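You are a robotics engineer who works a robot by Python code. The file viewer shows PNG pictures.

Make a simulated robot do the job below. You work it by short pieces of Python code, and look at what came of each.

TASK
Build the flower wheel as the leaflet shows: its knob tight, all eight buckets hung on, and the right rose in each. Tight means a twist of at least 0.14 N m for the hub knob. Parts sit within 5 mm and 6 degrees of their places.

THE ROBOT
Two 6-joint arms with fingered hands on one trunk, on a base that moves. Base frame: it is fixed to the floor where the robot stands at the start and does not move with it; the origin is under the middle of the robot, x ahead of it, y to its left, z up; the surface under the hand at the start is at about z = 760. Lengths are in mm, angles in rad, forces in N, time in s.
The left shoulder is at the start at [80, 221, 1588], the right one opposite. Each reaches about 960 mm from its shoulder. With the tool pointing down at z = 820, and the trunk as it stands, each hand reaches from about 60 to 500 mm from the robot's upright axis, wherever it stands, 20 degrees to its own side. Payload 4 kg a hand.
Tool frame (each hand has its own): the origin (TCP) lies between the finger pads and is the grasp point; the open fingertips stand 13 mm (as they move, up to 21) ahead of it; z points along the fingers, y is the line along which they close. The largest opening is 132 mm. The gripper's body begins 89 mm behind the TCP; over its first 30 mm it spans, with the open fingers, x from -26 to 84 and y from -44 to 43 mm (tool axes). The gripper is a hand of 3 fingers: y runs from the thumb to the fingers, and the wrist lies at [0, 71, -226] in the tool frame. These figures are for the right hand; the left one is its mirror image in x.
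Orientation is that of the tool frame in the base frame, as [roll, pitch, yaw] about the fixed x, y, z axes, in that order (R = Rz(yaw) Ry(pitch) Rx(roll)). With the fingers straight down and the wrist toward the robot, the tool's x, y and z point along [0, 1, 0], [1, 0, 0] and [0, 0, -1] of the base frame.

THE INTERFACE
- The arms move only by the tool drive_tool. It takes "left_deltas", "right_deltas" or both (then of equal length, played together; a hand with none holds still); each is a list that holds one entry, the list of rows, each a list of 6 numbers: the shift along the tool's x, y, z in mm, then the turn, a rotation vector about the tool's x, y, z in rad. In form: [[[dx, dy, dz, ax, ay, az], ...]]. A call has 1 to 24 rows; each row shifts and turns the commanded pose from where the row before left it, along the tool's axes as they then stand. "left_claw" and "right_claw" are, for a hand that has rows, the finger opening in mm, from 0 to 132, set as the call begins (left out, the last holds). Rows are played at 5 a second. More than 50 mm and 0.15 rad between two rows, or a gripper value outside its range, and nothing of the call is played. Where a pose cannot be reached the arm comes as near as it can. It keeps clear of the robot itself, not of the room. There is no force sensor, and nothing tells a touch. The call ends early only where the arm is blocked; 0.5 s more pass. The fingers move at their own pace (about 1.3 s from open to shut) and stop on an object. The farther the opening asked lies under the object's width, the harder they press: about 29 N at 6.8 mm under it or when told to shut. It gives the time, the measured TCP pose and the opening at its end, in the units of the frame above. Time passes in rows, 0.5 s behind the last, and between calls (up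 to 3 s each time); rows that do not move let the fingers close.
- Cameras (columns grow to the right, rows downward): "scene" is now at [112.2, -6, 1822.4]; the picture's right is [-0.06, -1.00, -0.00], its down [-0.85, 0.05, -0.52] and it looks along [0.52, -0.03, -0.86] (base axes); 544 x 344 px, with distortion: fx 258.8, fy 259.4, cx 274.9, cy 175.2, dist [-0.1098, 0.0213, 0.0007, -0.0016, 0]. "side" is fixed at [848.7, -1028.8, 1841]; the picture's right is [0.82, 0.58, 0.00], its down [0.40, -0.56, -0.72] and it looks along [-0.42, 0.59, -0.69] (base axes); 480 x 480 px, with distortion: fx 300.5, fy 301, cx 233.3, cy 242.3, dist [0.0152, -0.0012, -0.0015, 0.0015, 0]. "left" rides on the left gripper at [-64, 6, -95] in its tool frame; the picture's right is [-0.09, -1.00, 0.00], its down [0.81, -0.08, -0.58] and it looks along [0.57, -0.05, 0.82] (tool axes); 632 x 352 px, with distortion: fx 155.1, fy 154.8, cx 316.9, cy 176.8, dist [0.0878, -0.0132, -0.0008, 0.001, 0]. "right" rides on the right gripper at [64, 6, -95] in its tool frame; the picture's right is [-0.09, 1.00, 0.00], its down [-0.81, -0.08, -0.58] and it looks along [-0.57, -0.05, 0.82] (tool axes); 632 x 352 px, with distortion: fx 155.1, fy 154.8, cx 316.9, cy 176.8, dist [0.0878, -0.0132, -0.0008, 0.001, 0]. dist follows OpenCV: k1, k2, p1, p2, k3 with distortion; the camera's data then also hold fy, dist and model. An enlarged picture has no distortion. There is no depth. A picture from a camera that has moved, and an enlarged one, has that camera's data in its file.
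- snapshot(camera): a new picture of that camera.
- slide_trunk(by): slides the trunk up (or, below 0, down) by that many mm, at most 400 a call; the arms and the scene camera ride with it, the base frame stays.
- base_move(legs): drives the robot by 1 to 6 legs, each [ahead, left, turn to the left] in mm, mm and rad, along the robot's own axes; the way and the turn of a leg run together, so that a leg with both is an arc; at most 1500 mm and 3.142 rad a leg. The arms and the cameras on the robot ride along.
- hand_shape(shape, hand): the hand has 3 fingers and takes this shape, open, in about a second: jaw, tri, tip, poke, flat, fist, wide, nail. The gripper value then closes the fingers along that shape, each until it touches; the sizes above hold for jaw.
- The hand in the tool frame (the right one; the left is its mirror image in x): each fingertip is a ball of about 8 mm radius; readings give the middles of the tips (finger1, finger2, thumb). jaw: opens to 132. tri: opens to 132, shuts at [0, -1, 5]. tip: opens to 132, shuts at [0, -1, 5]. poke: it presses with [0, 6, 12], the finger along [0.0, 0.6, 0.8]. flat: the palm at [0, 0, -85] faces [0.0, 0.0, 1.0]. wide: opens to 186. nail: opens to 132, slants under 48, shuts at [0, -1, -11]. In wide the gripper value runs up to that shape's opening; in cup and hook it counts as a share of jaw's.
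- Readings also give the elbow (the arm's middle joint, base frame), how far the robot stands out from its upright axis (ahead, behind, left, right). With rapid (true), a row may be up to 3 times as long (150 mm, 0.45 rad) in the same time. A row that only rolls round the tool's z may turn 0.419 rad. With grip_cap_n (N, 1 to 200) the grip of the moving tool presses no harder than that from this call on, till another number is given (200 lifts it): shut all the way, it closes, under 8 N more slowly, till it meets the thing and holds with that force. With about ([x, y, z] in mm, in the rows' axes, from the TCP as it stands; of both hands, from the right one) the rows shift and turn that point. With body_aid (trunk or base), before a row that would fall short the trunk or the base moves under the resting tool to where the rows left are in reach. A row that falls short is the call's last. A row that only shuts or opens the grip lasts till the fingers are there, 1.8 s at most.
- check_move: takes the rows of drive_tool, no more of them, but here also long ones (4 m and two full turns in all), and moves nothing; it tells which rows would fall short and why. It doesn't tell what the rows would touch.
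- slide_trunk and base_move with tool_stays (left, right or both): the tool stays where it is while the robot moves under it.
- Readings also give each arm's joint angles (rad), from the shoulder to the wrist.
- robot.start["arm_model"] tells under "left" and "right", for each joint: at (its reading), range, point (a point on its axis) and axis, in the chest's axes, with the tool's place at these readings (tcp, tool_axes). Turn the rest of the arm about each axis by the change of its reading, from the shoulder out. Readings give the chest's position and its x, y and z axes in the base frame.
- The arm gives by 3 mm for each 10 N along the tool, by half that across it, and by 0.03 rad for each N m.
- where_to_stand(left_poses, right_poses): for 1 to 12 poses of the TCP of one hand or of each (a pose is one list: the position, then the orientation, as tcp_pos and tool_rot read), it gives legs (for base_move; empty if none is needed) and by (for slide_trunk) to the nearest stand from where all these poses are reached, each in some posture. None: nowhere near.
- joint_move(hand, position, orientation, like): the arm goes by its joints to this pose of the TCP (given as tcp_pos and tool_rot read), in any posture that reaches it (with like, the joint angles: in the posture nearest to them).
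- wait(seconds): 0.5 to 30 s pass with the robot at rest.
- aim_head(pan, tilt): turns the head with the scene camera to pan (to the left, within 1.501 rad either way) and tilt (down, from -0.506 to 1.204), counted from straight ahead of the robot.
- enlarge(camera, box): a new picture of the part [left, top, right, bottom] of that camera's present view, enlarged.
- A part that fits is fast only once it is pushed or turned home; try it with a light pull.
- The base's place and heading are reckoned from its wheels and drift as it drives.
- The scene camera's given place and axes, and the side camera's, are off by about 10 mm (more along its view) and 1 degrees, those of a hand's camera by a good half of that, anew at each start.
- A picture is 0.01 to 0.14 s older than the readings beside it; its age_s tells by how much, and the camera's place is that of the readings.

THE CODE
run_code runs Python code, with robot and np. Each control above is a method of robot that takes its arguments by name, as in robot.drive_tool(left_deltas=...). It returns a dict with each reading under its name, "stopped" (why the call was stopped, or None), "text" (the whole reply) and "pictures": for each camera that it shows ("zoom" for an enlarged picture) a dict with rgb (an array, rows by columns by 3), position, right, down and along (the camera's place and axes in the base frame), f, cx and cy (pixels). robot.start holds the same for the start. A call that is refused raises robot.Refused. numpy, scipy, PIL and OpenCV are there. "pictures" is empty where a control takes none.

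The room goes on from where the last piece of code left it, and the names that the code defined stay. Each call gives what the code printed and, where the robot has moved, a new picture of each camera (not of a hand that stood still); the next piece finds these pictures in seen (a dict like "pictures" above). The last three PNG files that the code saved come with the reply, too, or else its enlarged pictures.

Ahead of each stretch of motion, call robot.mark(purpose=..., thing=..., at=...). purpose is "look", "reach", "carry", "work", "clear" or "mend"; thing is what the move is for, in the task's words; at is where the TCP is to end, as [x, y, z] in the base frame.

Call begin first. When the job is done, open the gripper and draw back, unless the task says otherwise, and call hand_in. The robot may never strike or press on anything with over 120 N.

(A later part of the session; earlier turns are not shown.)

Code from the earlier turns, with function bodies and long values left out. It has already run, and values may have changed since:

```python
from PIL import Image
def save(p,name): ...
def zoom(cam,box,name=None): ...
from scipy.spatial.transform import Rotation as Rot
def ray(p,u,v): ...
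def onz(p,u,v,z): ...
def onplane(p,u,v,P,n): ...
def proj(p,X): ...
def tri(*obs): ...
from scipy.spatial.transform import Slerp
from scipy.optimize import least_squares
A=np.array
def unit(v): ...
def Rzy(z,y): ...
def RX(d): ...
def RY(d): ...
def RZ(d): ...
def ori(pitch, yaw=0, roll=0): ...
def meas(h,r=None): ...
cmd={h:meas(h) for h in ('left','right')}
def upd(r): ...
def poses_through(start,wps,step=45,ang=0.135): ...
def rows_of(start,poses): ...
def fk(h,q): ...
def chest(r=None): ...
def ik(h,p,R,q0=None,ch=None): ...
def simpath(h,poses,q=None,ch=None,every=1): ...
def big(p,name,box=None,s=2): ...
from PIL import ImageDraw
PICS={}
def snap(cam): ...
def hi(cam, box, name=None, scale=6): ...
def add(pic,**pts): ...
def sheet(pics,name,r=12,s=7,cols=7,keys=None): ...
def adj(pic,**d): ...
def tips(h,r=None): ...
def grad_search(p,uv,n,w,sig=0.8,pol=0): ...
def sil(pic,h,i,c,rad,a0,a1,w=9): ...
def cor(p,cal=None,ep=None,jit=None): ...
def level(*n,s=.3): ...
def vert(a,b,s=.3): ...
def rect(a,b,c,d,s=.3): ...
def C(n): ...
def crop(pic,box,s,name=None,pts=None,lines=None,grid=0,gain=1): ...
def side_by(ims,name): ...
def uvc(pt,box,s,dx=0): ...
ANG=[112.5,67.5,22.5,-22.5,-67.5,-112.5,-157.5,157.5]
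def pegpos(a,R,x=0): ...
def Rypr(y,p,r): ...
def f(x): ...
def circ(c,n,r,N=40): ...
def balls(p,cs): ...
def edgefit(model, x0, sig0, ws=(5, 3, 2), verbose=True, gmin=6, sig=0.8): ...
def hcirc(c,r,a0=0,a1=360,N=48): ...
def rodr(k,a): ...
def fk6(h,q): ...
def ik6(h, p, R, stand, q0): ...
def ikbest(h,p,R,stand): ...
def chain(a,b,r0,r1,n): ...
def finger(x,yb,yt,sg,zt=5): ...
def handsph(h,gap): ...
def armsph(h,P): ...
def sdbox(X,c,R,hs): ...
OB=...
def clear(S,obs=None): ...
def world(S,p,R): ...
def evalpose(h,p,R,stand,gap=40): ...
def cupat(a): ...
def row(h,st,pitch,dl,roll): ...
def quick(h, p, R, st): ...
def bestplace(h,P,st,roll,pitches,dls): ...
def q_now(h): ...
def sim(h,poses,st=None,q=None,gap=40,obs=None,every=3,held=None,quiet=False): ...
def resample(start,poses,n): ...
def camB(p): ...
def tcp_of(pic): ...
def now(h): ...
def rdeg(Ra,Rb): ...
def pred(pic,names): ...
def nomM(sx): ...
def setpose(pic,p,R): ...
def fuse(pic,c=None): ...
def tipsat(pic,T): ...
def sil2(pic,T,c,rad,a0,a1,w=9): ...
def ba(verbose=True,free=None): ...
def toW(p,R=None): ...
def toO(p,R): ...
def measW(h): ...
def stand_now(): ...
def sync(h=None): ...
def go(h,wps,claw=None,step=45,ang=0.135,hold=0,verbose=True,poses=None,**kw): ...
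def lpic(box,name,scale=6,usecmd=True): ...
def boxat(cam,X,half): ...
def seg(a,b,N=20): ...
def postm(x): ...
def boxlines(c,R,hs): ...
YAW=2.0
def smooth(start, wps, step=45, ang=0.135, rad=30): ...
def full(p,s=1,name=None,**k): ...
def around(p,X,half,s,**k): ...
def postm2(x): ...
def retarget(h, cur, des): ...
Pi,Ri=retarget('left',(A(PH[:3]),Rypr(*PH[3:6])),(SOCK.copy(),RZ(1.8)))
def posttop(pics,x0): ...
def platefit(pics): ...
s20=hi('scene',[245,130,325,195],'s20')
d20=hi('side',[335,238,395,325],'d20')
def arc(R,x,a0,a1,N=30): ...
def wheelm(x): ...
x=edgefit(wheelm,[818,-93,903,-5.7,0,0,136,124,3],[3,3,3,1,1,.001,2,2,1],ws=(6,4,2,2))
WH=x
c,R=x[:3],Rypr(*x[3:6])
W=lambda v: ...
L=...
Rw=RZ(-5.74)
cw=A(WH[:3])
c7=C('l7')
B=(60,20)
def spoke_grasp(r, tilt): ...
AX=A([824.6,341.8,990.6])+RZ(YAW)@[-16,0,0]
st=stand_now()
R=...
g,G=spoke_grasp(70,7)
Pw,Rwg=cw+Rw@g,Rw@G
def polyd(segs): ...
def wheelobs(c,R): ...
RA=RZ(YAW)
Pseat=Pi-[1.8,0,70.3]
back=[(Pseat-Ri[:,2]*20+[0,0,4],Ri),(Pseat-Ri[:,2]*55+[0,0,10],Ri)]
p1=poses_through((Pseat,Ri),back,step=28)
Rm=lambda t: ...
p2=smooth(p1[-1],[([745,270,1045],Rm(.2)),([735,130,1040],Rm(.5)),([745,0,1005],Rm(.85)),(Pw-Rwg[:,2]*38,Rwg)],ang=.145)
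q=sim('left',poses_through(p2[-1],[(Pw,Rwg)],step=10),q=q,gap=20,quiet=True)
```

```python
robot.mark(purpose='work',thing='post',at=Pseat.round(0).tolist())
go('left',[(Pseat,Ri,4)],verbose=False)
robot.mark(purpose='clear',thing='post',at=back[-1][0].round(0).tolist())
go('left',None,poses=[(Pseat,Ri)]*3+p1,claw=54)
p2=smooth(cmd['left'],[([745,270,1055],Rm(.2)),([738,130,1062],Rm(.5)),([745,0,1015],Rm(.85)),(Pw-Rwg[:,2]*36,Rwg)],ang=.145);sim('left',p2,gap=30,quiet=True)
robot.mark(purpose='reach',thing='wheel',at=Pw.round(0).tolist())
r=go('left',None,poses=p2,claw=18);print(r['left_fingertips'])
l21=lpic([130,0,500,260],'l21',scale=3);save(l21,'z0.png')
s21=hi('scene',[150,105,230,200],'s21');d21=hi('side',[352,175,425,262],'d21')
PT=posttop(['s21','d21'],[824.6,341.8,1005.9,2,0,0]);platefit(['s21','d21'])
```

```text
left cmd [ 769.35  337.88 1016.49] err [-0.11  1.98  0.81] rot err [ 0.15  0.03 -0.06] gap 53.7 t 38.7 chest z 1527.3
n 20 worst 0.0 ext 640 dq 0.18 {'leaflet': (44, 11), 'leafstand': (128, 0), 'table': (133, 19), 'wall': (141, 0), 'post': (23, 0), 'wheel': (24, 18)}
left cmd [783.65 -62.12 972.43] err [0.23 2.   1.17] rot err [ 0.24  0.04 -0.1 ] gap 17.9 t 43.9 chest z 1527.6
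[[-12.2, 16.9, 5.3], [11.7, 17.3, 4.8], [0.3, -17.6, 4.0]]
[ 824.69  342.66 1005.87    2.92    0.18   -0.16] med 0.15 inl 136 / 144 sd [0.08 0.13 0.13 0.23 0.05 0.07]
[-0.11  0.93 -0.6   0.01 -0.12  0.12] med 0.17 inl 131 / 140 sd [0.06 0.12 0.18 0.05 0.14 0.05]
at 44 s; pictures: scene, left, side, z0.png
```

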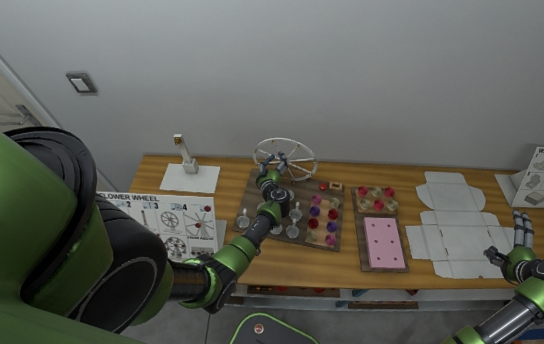

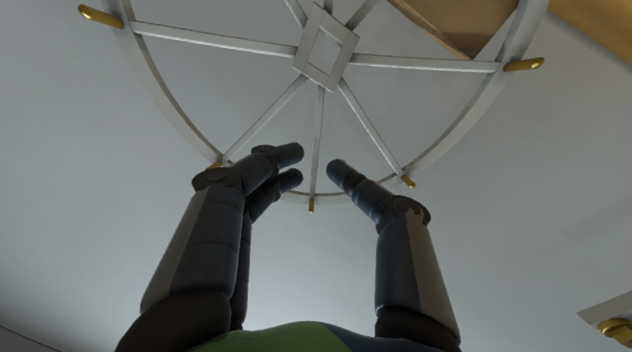

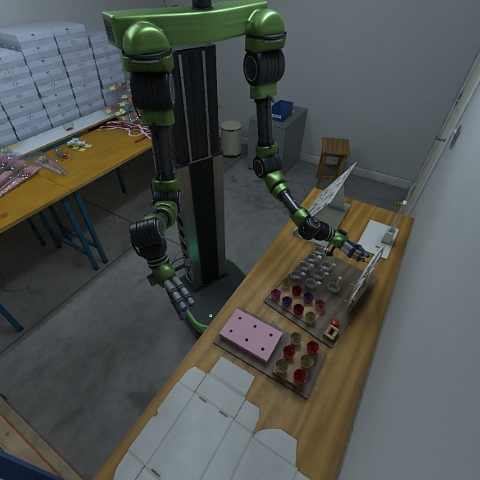

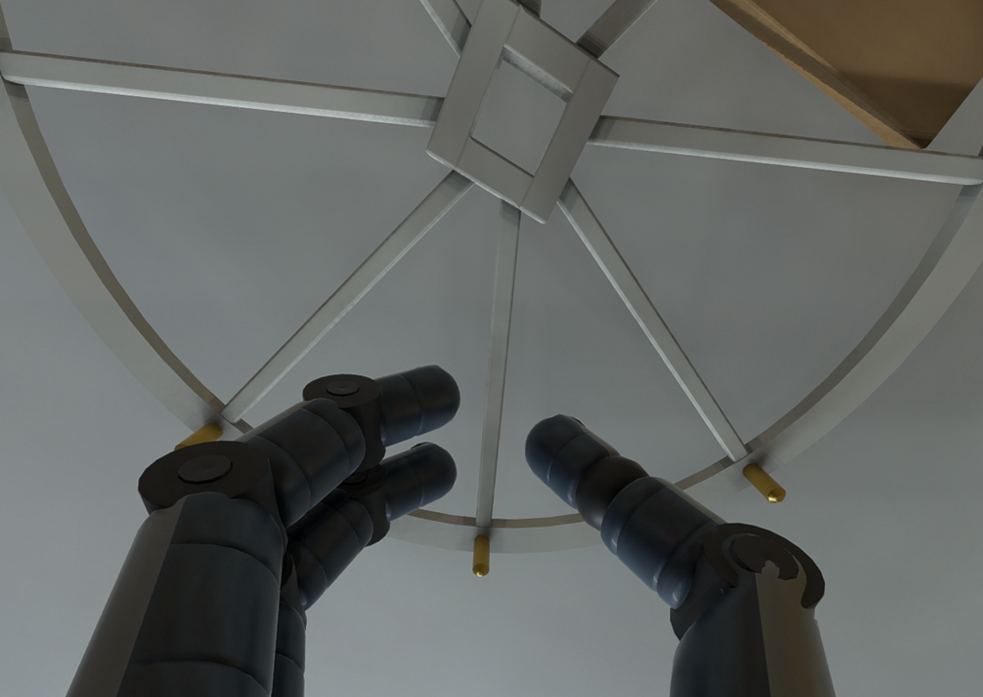

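```python
def intool(pic,u,v,xp):
    p=PICS[pic];c=cor(p,jit={});P,R=toW(*p['tcp']) if p['epoch'] else p['tcp']
    return R.T@(onplane(c,u,v,P+R@[xp,0,0],R[:,0])-P)
print('gap18',intool('l21',343,387,-22.5),intool('l21',204,467,-24),intool('l21',755,555,-12.5),intool('l21',610,487,0))
print('gap27',intool('l12',95,107,-22.5),intool('l12',690,330,0))
print('gap62',intool('l5',33,135,-22.5),intool('l5',915,375,0),intool('l7',835,495,-12.5))
print('gap132',intool('l3',107,100,-22.5),intool('l3',20,237,-24),intool('l3',1045,365,-12.5),intool('l3',966,268,0))
def wheel_edges(c,R,cam,sw=2.0,sd=2.0,spokes=range(8),r0=28,r1=115,rim=True,hub=True):
    # silhouette edges of the spokes and rim, front edges of the hub, as seen from cam
    W=lambda v:c+A(v)@R.T;o=R.T@(cam-c);E=[]
    for i in spokes:
        u=pegpos(ANG[i],1);t=np.cross([1,0,0],u);ot=o@t
        for sg in(1,-1):
            xx=sd if sg*ot>sw else -sd
            E.append(W(seg(u*r0+t*sg*sw+[xx,0,0],u*r1+t*sg*sw+[xx,0,0],16)))
    if rim:
        for a in ANG:
            E.append(W(arc(136,-3,a+8,a+37,8)));E.append(W(arc(124,3,a+8,a+37,8)))
    if hub:
        for k in range(4):
            Q=RX(90*k);E.append(W(seg([-9,-15,17.4],[-9,15,17.4],12)@Q.T))
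    return E
def fingermask(p,tips_=None,grow=6):
    m=Image.new('L',p['rgb'].shape[1::-1],0);d=ImageDraw.Draw(m);c=cor(p,jit={});P,R=toW(*p['tcp'])
    S=handsph2(p['tips'],body=False)
    for s in S:
        X=P+R@s[:3];pts=proj(c,circ(X,X-c['position'],s[3]+1.5,16));d.polygon([tuple(x) for x in pts],fill=255)
    return A(m)>0
```

```text
gap18 [-22.5   30.91 -14.62] [-24.    41.74 -45.8 ] [-12.5  -44.64 -43.93] [ -0.   -29.1  -11.01]
gap27 [-22.5   33.63 -14.75] [  0.   -32.31 -14.67]
gap62 [-22.5   48.08 -17.82] [  0.   -46.69 -16.39] [-12.5  -54.6  -48.06]
gap132 [-22.5   66.35 -20.96] [-24.    54.77 -52.36] [-12.5  -56.7  -49.32] [  0.   -69.81 -15.69]
at 44 s; pictures: none, as the robot has not moved
```

```python
def handsph(h,gap,body=True):
    sx=1 if h=='right' else -1;y=gap/2+8.3;I=lambda v:np.interp(gap,[0,18,62,132],v);S=[]
    for x in(12,-12):
        t,d,m,b=[x,y,5],[x,I([26,31,48,66.4]),I([-13,-14.6,-17.8,-21])],[x,I([39,41.7,48,54.8]),I([-44,-45.8,-50,-52.4])],[x,27,-92]
        S+=chain(t,d,8.4,10,5)+chain(d,m,10,12.5,6)[1:]+chain(m,b,12.5,12,7)[1:]
    t,d,m,b=[0,-y-.5,4],[0,-I([24,29,46.7,69.8]),I([-11,-12,-16.4,-16])],[0,-I([42,44.6,54.6,56.7]),I([-43,-44,-48,-49.3])],[0,-30,-92]
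    S+=chain(t,d,8.6,10.5,5)+chain(d,m,10.5,13.5,6)[1:]+chain(m,b,13.5,13,7)[1:]
    if body: S+=[[0,0,-122,42],[0,-20,-105,28],[0,18,-105,28],[sx*68,6,-104,19],[sx*48,6,-110,12]]+chain([0,10,-150],[0,50,-200],36,38,4)
    return A(S,float)
def fingermask(p):
    m=Image.new('L',p['rgb'].shape[1::-1],0);d=ImageDraw.Draw(m);c=cor(p,jit={});P,R=toW(*p['tcp'])
    T=p['tips'];gap=(T[0,1]+T[1,1])/2-T[2,1]-17
    for s in handsph('left',gap,False):
        X=P+R@s[:3]
        if (X-c['position'])@c['along']<25: continue
        pts=proj(c,circ(X,X-c['position'],s[3]+1.8,16));d.polygon([tuple(x) for x in pts],fill=255)
    p['mask']=A(m)>0;return p['mask']
_gs=grad_search
def grad_search(p,uv,n,w,sig=0.8,pol=0):
    q,g=_gs(p,uv,n,w,sig,pol)
    if 'mask' in p:
        H,W=p['mask'].shape;g=g*~p['mask'][np.clip(uv[:,1],0,H-1).astype(int),np.clip(uv[:,0],0,W-1).astype(int)]
    return q,g
def fitwheel(pics,x0,sig=[3,3,3,1.5,1.5,1.5],ws=(9,5,3,2),dims=None,**k):
    cams={p:C(p)['position'] for p in pics}
    def m(x): return [(p,E) for p in pics for E in wheel_edges(A(x[:3]),Rypr(*x[3:6]),cams[p],*(x[6:8] if dims is None else dims),**k)]
    return edgefit(m,list(x0)+([2,2] if dims is None else []),list(sig)+([.5,.5] if dims is None else []),ws=ws,gmin=4)
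def showwheel(p,x,name,s=1,gain=1.4,dims=(2,2)):
    return full(p,s,name,gain=gain,lines=wheel_edges(A(x[:3]),Rypr(*x[3:6]),C(p)['position'],*dims))
l21=lpic([60,0,570,260],'l21',scale=3);fingermask(l21)
x=fitwheel(['l21'],[*cw,-5.74,0,0]);showwheel('l21',x,'z0.png',dims=x[6:8])
print('hand',toW(*l21['tcp'])[0]-cmd['left'][0],rdeg(toW(*l21['tcp'])[1],cmd['left'][1]))
```

```text
[820.9  -93.14 903.76  -5.57  -0.26   0.     2.77  -3.52] med 0.19 inl 179 / 432 sd [0.05 0.02 0.02 0.03 0.05 0.01 0.04 0.3 ]
hand [0.95 1.04 0.98] [ 0.16  0.05 -0.03]
at 44 s; pictures: z0.png
```

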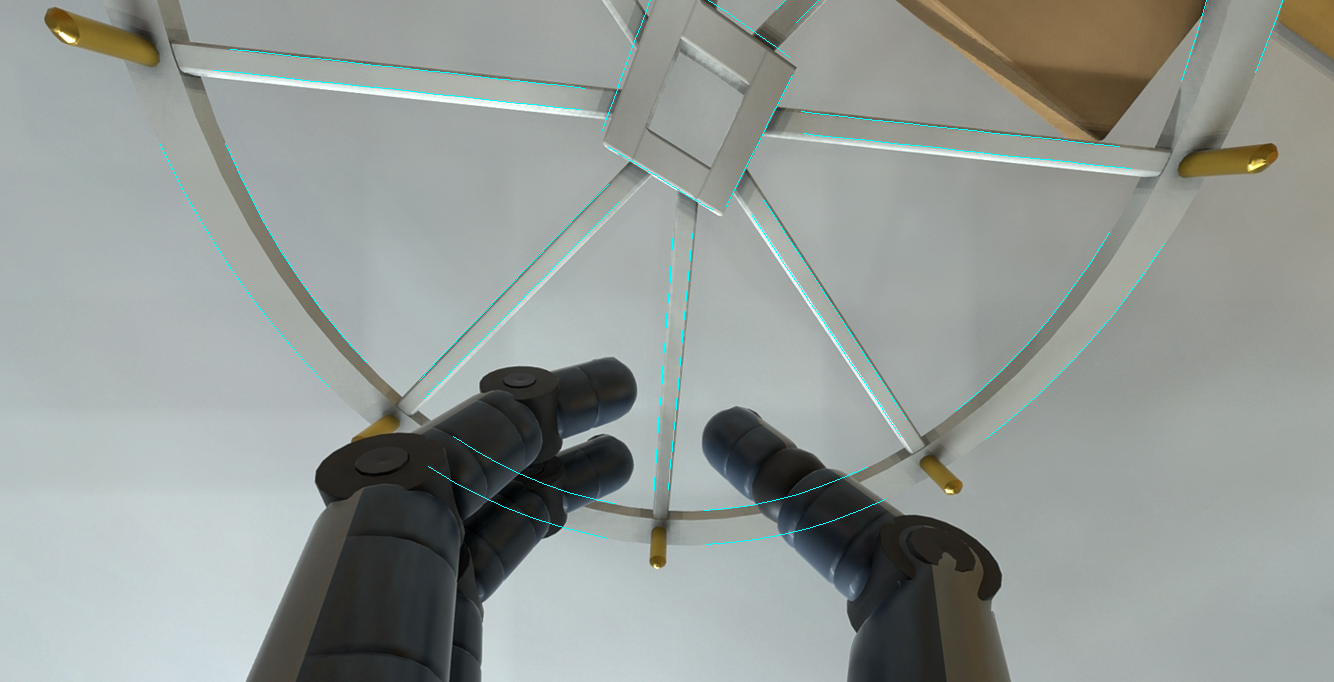

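```python
Pw=Pw+[-0.7,0,0]
robot.mark(purpose='reach',thing='wheel',at=Pw.round(0).tolist())
go('left',[(Pw,Rwg)],step=19,verbose=False)
r=go('left',[(Pw,Rwg)],claw=0);print(r['left_fingertips'])
l22=lpic([30,0,600,260],'l22',scale=3);fingermask(l22)
x=fitwheel(['l22'],[*cw,-5.74,0,0],dims=(2.5,2.5));showwheel('l22',x,'z0.png',dims=(2.5,2.5))
d22=hi('side',boxat('side',Pw,25),'d22');full(d22,2.2,'z1.png',gain=1.6)
```

```text
left cmd [818.33 -67.36 968.38] err [ 1.12  0.66 -0.88] rot err [ 0.24  0.04 -0.21] gap 4.6 t 46.3 chest z 1527.6
[[-11.6, 7.8, 4.6], [12.1, 8.1, 4.9], [0.0, -8.5, 2.6]]
[821.62 -92.77 904.43  -4.26  -1.3    0.87] med 0.29 inl 107 / 432 sd [0.18 0.04 0.03 0.09 0.11 0.01]
at 46 s; pictures: scene, left, side, z0.png, z1.png
```

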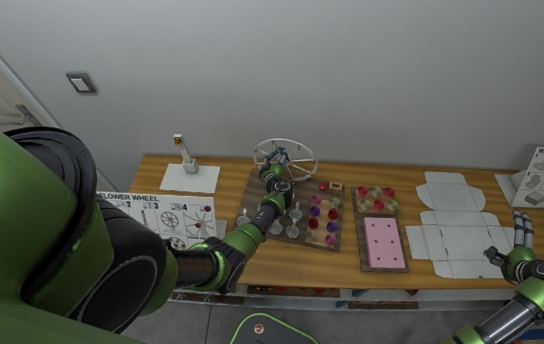

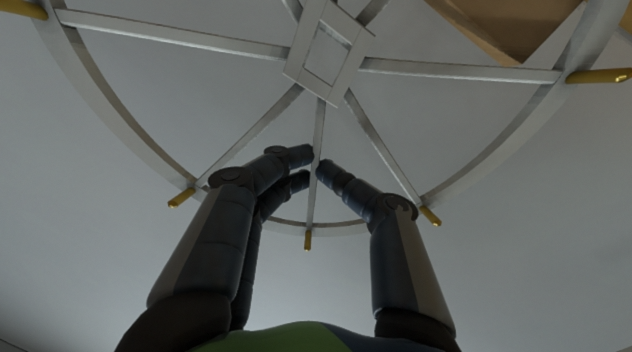

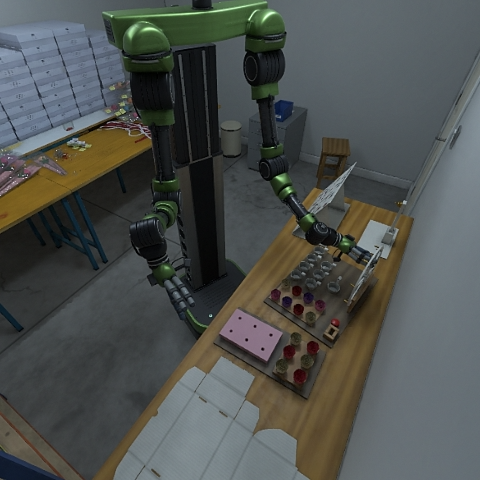

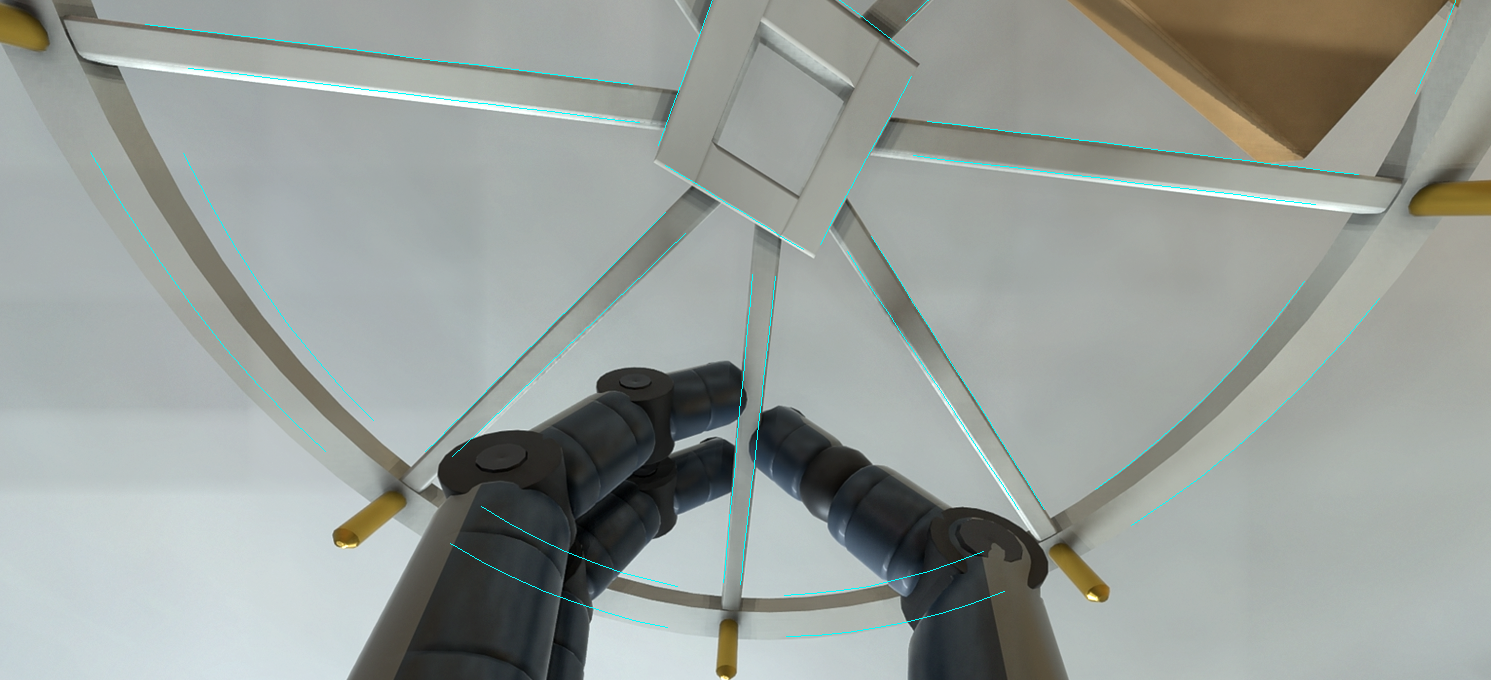

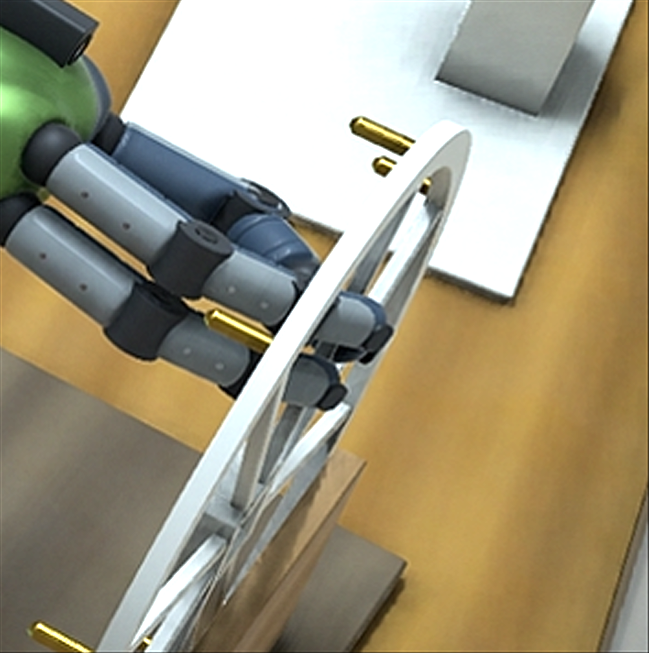

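```python
AX=A([824.7,342.6,990.65])+RZ(2.5)@[-16,0,0];RA=RZ(2.5)
def wheelsph(c,R):
    return A([np.r_[c+R@v,7] for v in arc(130,0,0,360,49)]+[np.r_[c+R@v,3] for a in ANG for v in seg(pegpos(a,15),pegpos(a,125),8)]+[np.r_[c+R@pegpos(a,130,-18),3] for a in ANG]+[np.r_[c+R@[0,y,z],3] for y in(-14,0,14) for z in(-14,0,14)])
held=wheelsph(Rwg.T@(cw-Pw),Rwg.T@Rw)
def toolfor(c,R): return c+R@Rw.T@(Pw-cw),R@Rw.T@Rwg
ps=poses_through(cmd['left'],[(Pw+[0,0,10],Rwg),(Pw+[0,0,40],Rwg,16)])
ps+=smooth(ps[-1],[toolfor(A([805,-80,985]),RZ(-5)),toolfor(A([770,0,1003]),RZ(-2)),toolfor(A([764,200,1000]),RZ(1)),toolfor(AX+RA@[-42,-25,2],RA)],step=36)
ps+=poses_through(ps[-1],[toolfor(AX+RA@[-38,0,0],RA)],step=14)
obs={k:v for k,v in OB.items() if k!='wheel'}
sim('left',ps,gap=4,held=held,obs=obs,every=3)
robot.mark(purpose='carry',thing='wheel',at=ps[-1][0].round(0).tolist())
r=go('left',None,poses=ps[:4]);print(r['left_fingertips'])
l23=lpic([30,0,600,260],'l23',scale=3);fingermask(l23);full(l23,1,'z0.png',gain=1.4)
```

```text
0 [818. -67. 978.] q [-0.06  0.2   1.06 -1.37 -0.88  0.35] e 0.0 ext 657 lf 154
3 [ 806.  -55. 1037.] q [-0.04  0.1   1.37 -1.22 -0.94  0.1 ] e 0.0 ext 603 lf 157
6 [ 769.   30. 1067.] q [ 0.11 -0.06  1.65 -1.12 -0.89 -0.08] e 0.0 ext 543 lf 90
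9 [ 762.  133. 1067.] q [ 0.38 -0.1   1.69 -0.99 -0.68 -0.25] e 0.0 ext 533 lf 44
12 [ 759.  237. 1064.] q [ 0.66 -0.06  1.64 -0.74 -0.48 -0.54] e 0.0 ext 545 lf 42
15 [ 762.  341. 1058.] q [ 0.89  0.06  1.48 -0.38 -0.34 -0.94] e 0.0 ext 580 lf 35
17 [ 765.  366. 1056.] q [ 0.94  0.11  1.42 -0.26 -0.31 -1.06] e 0.0 ext 593 lf 33
n 18 worst 0.0 ext 657 dq 0.17 {'leaflet': (33, 17), 'leafstand': (100, 12), 'table': (4, 0), 'wall': (100, 2), 'post': (10, 17)}
left cmd [ 806.31  -54.98 1037.04] err [ 0.6   0.24 -0.44] rot err [-0.1  -0.01 -0.27] gap 5.0 t 47.7 chest z 1527.0
[[-11.6, 7.8, 4.6], [12.1, 8.1, 4.9], [0.0, -7.0, 1.7]]
at 48 s; pictures: scene, left, side, z0.png
```

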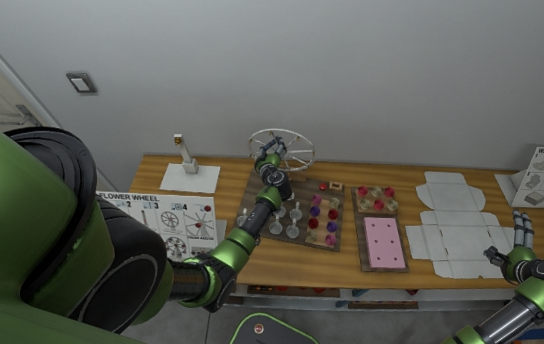

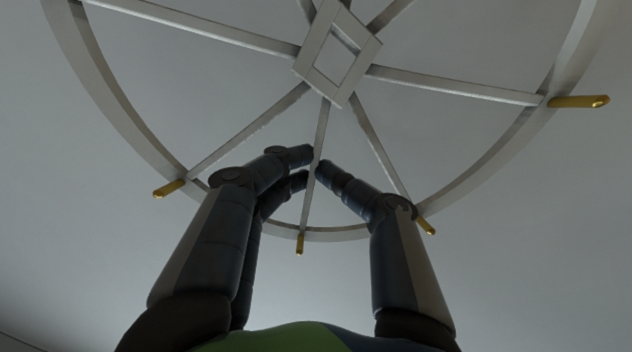

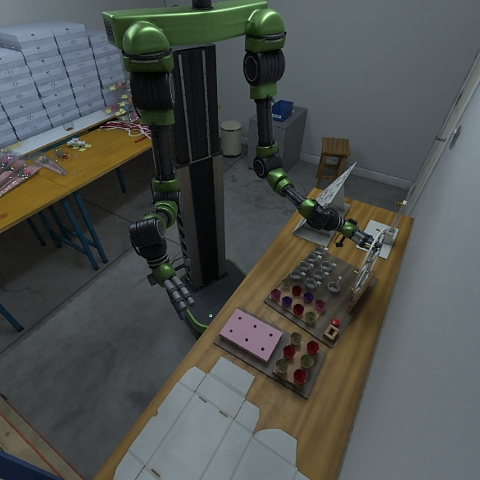

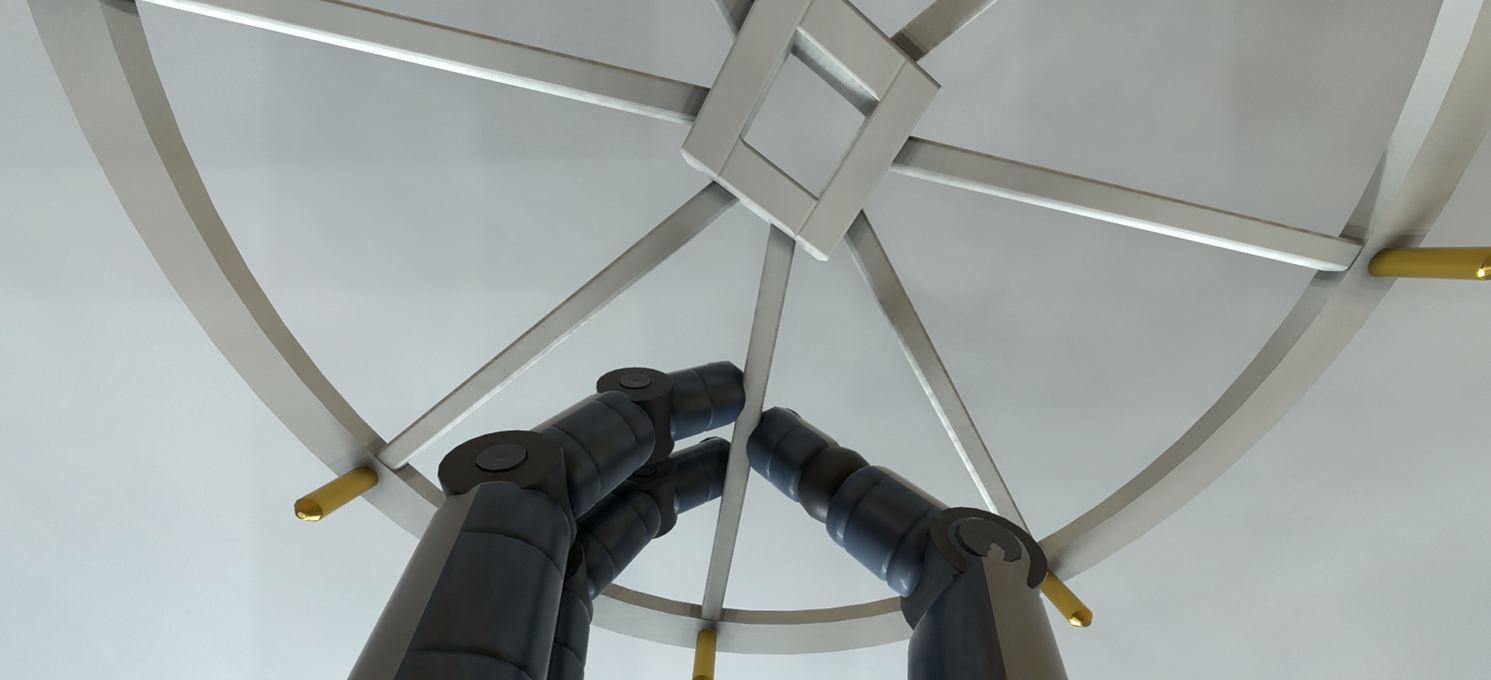

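```python
def pnp(pic,X,UV,x0,sig=None):
    c=C(pic);X=A(X,float);UV=A(UV,float);x0=A(x0,float);sig=A(sig if sig is not None else [50,50,50,30,30,30],float)
    s=least_squares(lambda x:np.r_[(proj(c,x[:3]+X@Rypr(*x[3:6]).T)-UV).ravel(),(x-x0)/sig],x0);print('pnp',s.x,'res',np.abs(s.fun[:-6]).max().round(1));return s.x
cnow=cw+cmd['left'][0]-Pw
x=pnp('l23',[[-9,17.4,17.4],[-9,-17.4,17.4],[-9,17.4,-17.4],pegpos(112.5,130,-3),pegpos(67.5,130,-3),pegpos(-157.5,130,-3),pegpos(67.5,130,-21),pegpos(157.5,130,-21)],[(825,261),(681,152),(941,86),(707,634),(370,478),(1378,263),(304,514),(1084,621)],[*cnow,-5,0,0])
def wheel_edges(c,R,cam,sw=2.5,sd=2.5,spokes=range(8),r0=28,r1=115,rim=True,hub=True):
    W=lambda v:c+A(v)@R.T;o=R.T@(cam-c);E=[]
    for i in spokes:
        u=pegpos(ANG[i],1);t=np.cross([1,0,0],u);ot=o@t
        for sg in(1,-1):
            xx=sd-.4 if sg*ot>sw else -sd+.4
            E.append(W(seg(u*r0+t*sg*sw+[xx,0,0],u*r1+t*sg*sw+[xx,0,0],16)))
    if rim:
        for a in ANG:
            u=pegpos(a+22.5,1);ins=o@u
            E.append(W(arc(136,-3 if ins<136 else 3,a+8,a+37,8)));E.append(W(arc(124,3 if ins<124 else -3,a+8,a+37,8)))
    if hub:
        for k in range(4):
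            Q=RX(90*k);E.append(W(seg([-9,-15,17.4],[-9,15,17.4],12)@Q.T))
    return E
x=fitwheel(['l23'],x,dims=(2.5,2.5),ws=(4,3,2));showwheel('l23',x,'z0.png',dims=(2.5,2.5))
def inhand(pic,x):
    P,R=toW(*PICS[pic]['tcp']);return R.T@(A(x[:3])-P),R.T@Rypr(*x[3:6])
IH=inhand('l23',x);print('in hand',IH[0],'planned',Rwg.T@(cw-Pw),'turn',rdeg(IH[1],Rwg.T@Rw))
print('spoke at r=58,70,82',[IH[0]+IH[1]@pegpos(112.5,r_) for r_ in(58,70,82)])
s23=hi('scene',[240,120,325,195],'s23');d23=hi('side',[335,215,405,310],'d23')
side_by([showwheel('s23',x,None,1.4,1.2,(2.5,2.5)),showwheel('d23',x,None,1.4,1.6,(2.5,2.5))],'z1.png')
```

```text
pnp [811.87 -76.21 973.34  -3.83  -5.22   5.24] res 3.8
[811.08 -76.5  973.57  -3.92  -4.59   5.35] med 0.38 inl 173 / 432 sd [0.03 0.03 0.02 0.02 0.03 0.01]
in hand [-65.79  -5.24  13.88] planned [-69.37  -0.66  13.52] turn [0.56 4.8  5.56]
spoke at r=58,70,82 [array([-9.29,  0.39,  2.05]), array([ 2.4 ,  1.56, -0.4 ]), array([14.09,  2.73, -2.84])]
at 48 s; pictures: z0.png, z1.png
```

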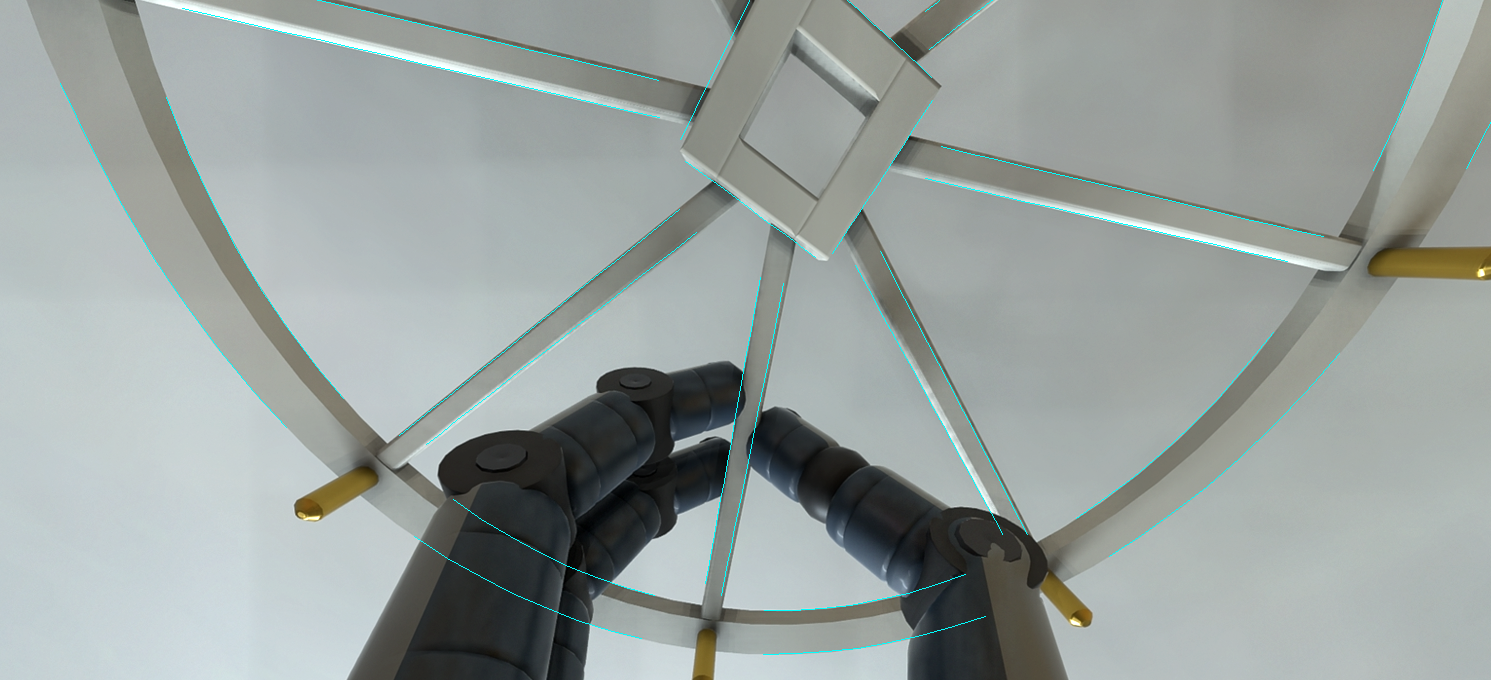

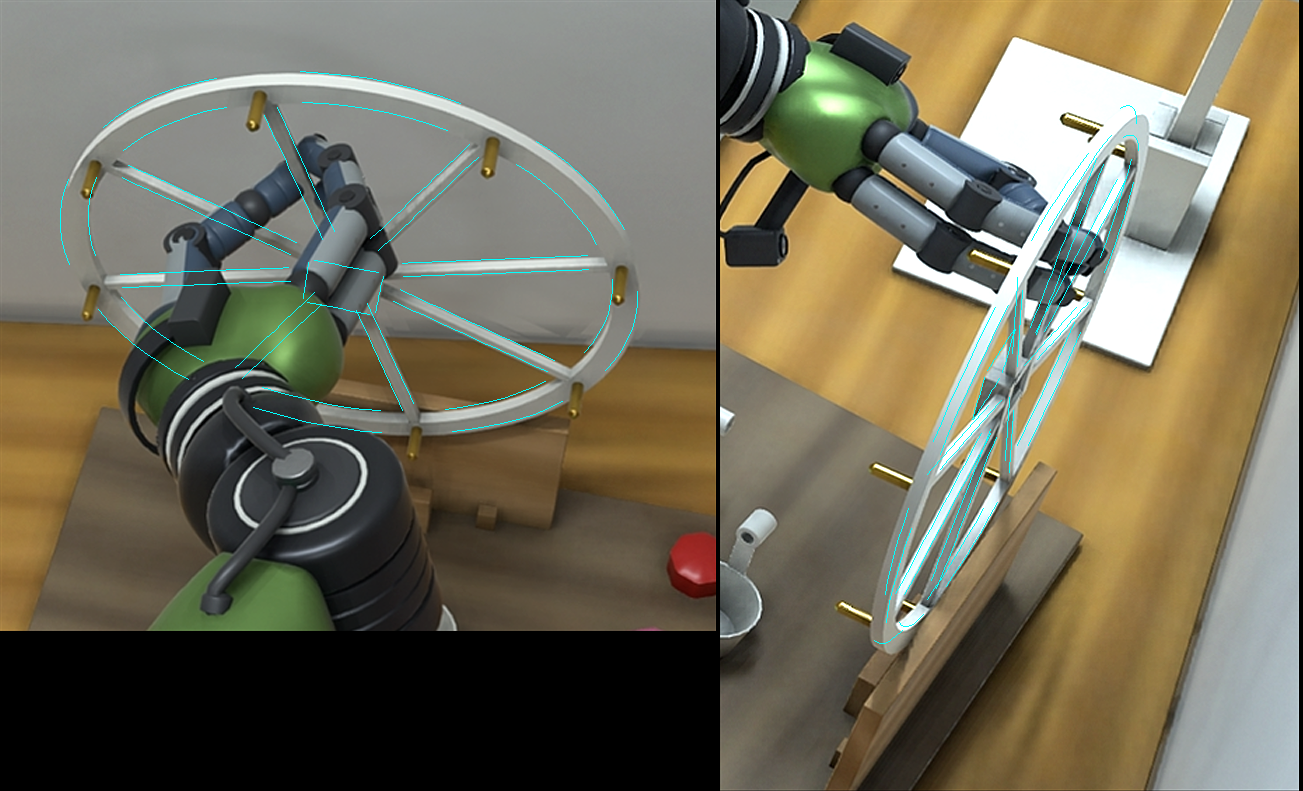

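```python
def pnpm(obs,x0):
    cs={p:C(p) for p in {o[0] for o in obs}}
    s=least_squares(lambda x:np.concatenate([proj(cs[p],x[:3]+Rypr(*x[3:6])@A(X,float))[0]-uv for p,X,uv in obs]),A(x0,float));print('pnp',s.x,'res',np.abs(s.fun).max().round(1));return s.x
ob=[('s23',pegpos(a,130,-19.5),uvc(uv,(0,0),1.4)) for a,uv in[(112.5,(254,125)),(67.5,(489,171)),(22.5,(619,299)),(-22.5,(574,412)),(-67.5,(413,456)),(-157.5,(88,315)),(157.5,(88,191))]]
ob+=[('d23',pegpos(a,130,-19.5),uvc(uv,(0,0),1.4,720)) for a,uv in[(112.5,(1065,119)),(67.5,(974,254)),(22.5,(875,468)),(-22.5,(842,607))]]
x2=pnpm(ob,x);x2=fitwheel(['s23','d23'],x2,dims=(2.5,2.5),ws=(2,2),hub=False)
print(inhand('l23',x2)[0],toW(*l23['tcp'])[0]-cmd['left'][0],tcp_of(dict(l23,position=l23['raw'][0]))[0]-toO(*cmd['left'])[0])
z=lpic([275,125,365,210],'l23z');full(z,1.8,'z0.png',gain=2.2)
side_by([showwheel('s23',x2,None,1.4,1.2,(2.5,2.5)),showwheel('d23',x2,None,1.4,1.6,(2.5,2.5))],'z1.png')
print('wall top',[Rw.T@(onplane(C('s20'),*uvc(uv,(0,0),1.6),cw+Rw@[4,0,0],Rw[:,0])-cw) for uv in[(170,322),(603,394)]],onz(C('s20'),*uvc((585,506),(0,0),1.6),767.2))
```

```text
pnp [811.35 -77.88 972.76  -4.15  -4.67   5.31] res 1.1
[811.1  -77.32 972.6   -4.13  -4.56   5.2 ] med 0.32 inl 400 / 768 sd [0.03 0.05 0.06 0.02 0.02 0.04]
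[-66.99  -4.86  14.13] [ 0.98 -0.07  0.37] [ 2.34 -0.45  1.54]
wall top [array([  4.  ,  99.21, -44.72]), array([  4.  , -98.95, -42.08])] [ 816.59 -194.93  767.2 ]
at 48 s; pictures: z0.png, z1.png
```

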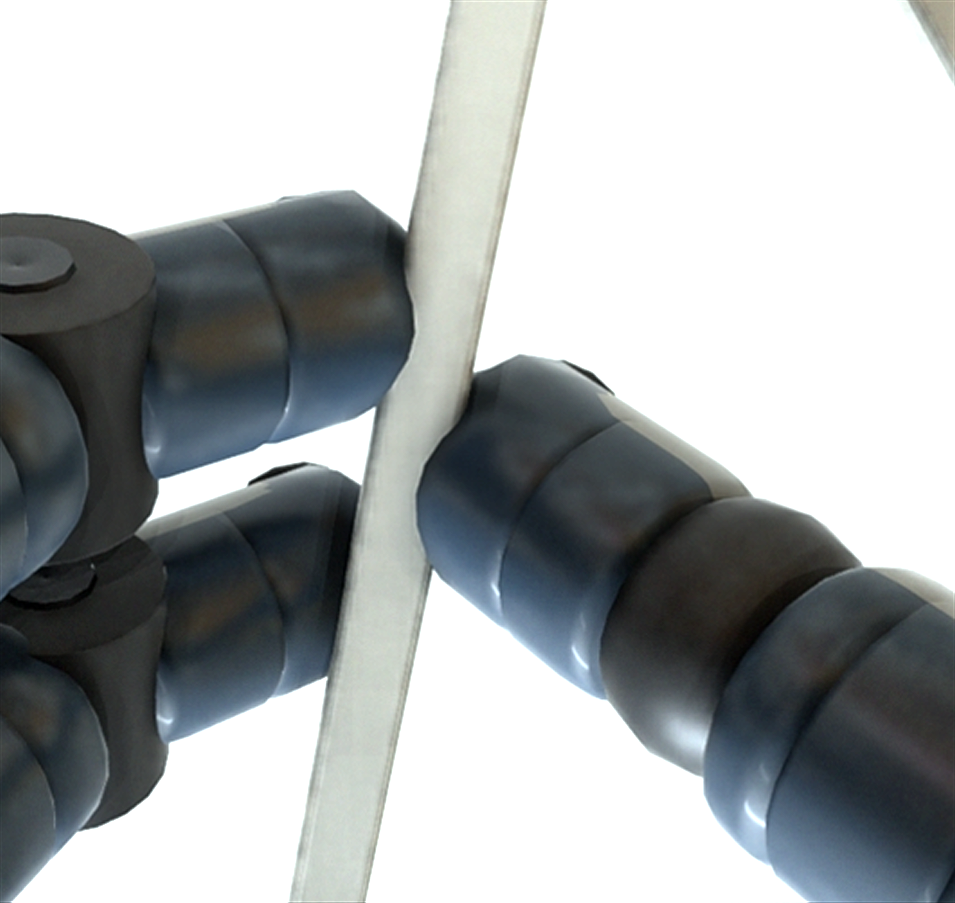

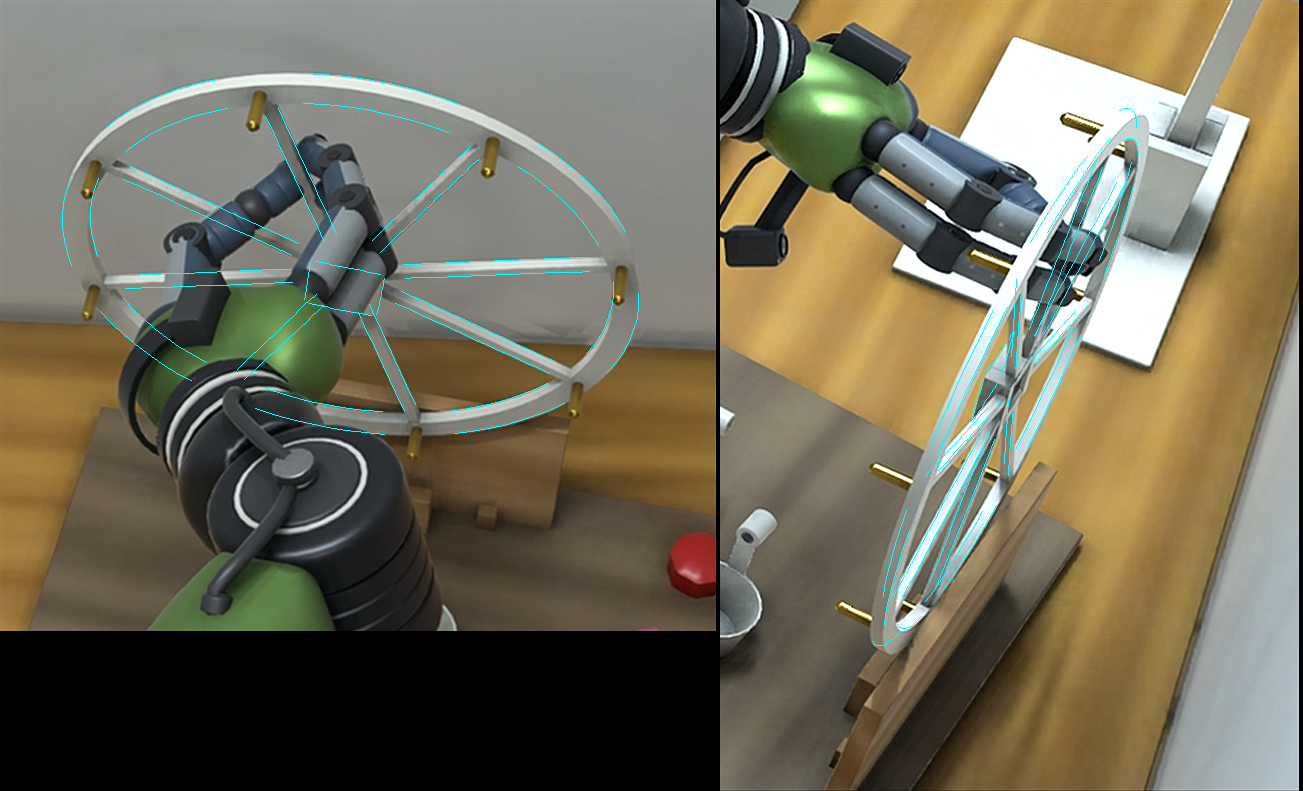

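```python
cur=(A(x2[:3])-[.8,.3,.4],Rypr(*x2[3:6]))
w1=retarget('left',cur,(A([796,-70,990]),Rypr(-4,-4,4)));w2=retarget('left',cur,(A([775,-20,1005]),Rypr(-2,-2,2)))
robot.mark(purpose='carry',thing='wheel',at=w2[0].round(0).tolist())
r=go('left',None,poses=smooth(cmd['left'],[w1,w2],step=22,rad=10));print(r['left_fingertips'])
l24=lpic([30,0,600,260],'l24',scale=3);fingermask(l24)
def frominhand(pic,IH):
    P,R=toW(*PICS[pic]['tcp']);return np.r_[P+R@IH[0],Rot.from_matrix(R@IH[1]).as_euler('ZYX',degrees=True)]
x=fitwheel(['l24'],frominhand('l24',IH),dims=(2.5,2.5),ws=(14,9,5,3,2));showwheel('l24',x,'z0.png',dims=(2.5,2.5))
IH2=inhand('l24',x);print('in hand',IH2[0],'turn since',rdeg(IH2[1],IH[1]),[IH2[0]+IH2[1]@pegpos(112.5,r_) for r_ in(58,70,82)])
```

```text
left cmd [ 773.25    5.98 1068.68] err [ 0.77 -1.34  1.22] rot err [-0.03 -0.12 -0.08] gap 1.3 t 49.2 chest z 1527.1
[[-11.5, 8.9, 5.4], [12.3, 1.1, 1.8], [-0.3, -4.2, 0.8]]
[ 768.51  -18.74 1007.69   -0.66    3.31    3.86] med 0.42 inl 14 / 432 sd [0.17 0.09 0.05 0.06 0.14 0.07]
in hand [-66.14  -4.86   6.37] turn since [ 3.32 -4.49  0.89] [array([-9.  ,  2.2 , -0.64]), array([ 2.83,  3.66, -2.09]), array([14.65,  5.12, -3.54])]
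at 49 s; pictures: scene, left, side, z0.png
```

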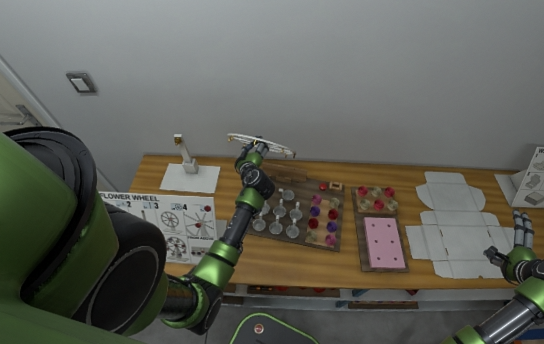

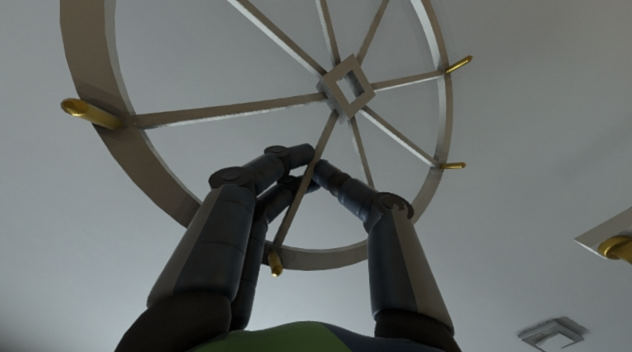

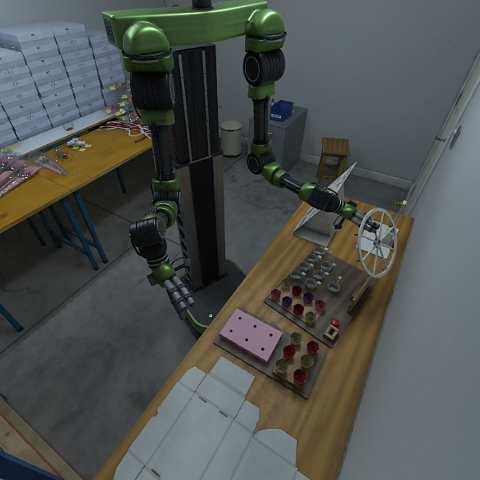

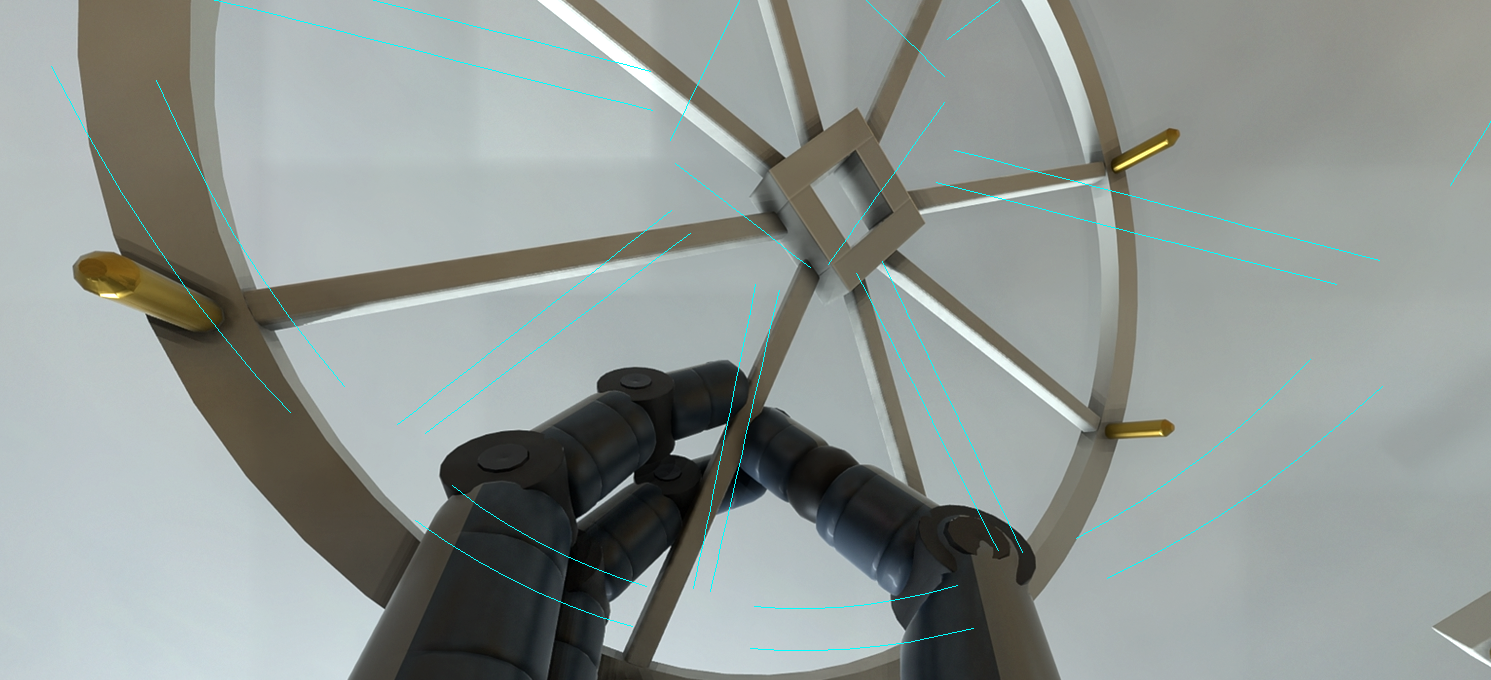

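```python
x=pnp('l24',[[-9,17.4,17.4],[-9,-17.4,17.4],[-9,17.4,-17.4],[-9,-17.4,-17.4],pegpos(67.5,130,-3),pegpos(67.5,130,-21),pegpos(157.5,130,-3),pegpos(157.5,130,-21),pegpos(-157.5,130,-3),pegpos(-157.5,130,-21)],[(846,293),(766,172),(925,224),(858,108),(200,312),(93,269),(1108,431),(1173,428),(1117,167),(1178,133)],[800,-20,1015,-10,-30,5])
x=fitwheel(['l24'],x,dims=(2.5,2.5),ws=(5,3,2))
s24=hi('scene',[215,115,310,190],'s24');d24=hi('side',[345,195,410,290],'d24')
x2=fitwheel(['s24','d24'],x,dims=(2.5,2.5),ws=(3,2,2),hub=False)
IH2=inhand('l24',x);print('in hand',IH2[0],(IH2[1]).round(2),'turn since',rdeg(IH2[1],IH[1]),[IH2[0]+IH2[1]@pegpos(112.5,r_) for r_ in(46,58,70,82)])
side_by([showwheel('s24',x2,None,1.3,1.2,(2.5,2.5)),showwheel('d24',x2,None,1.5,1.6,(2.5,2.5))],'z1.png')
z=lpic([265,125,365,225],'l24z');full(z,1.6,'z0.png',gain=2.2)
```

```text
pnp [ 824.68  -20.65 1007.43   10.51  -54.38   -7.83] res 98.9
[ 824.76  -20.74 1007.46   10.96  -54.63   -7.91] med 0.72 inl 24 / 432 sd [0.05 0.08 0.05 0.1  0.06 0.08]
[ 825.11  -20.38 1007.07   10.34  -54.43   -7.96] med 0.89 inl 121 / 768 sd [0.08 0.15 0.13 0.1  0.05 0.13]
in hand [-56.83  -5.06  61.88] [[ 0.87  0.33  0.35]
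 [ 0.24 -0.93  0.29]
 [ 0.42 -0.17 -0.89]] turn since [-17.45  50.74  -0.08] [array([-36.05,  -8.9 ,  21.02]), array([-30.63,  -9.9 ,  10.36]), array([-25.2 , -10.91,  -0.3 ]), array([-19.78, -11.91, -10.96])]
at 49 s; pictures: z1.png, z0.png
```

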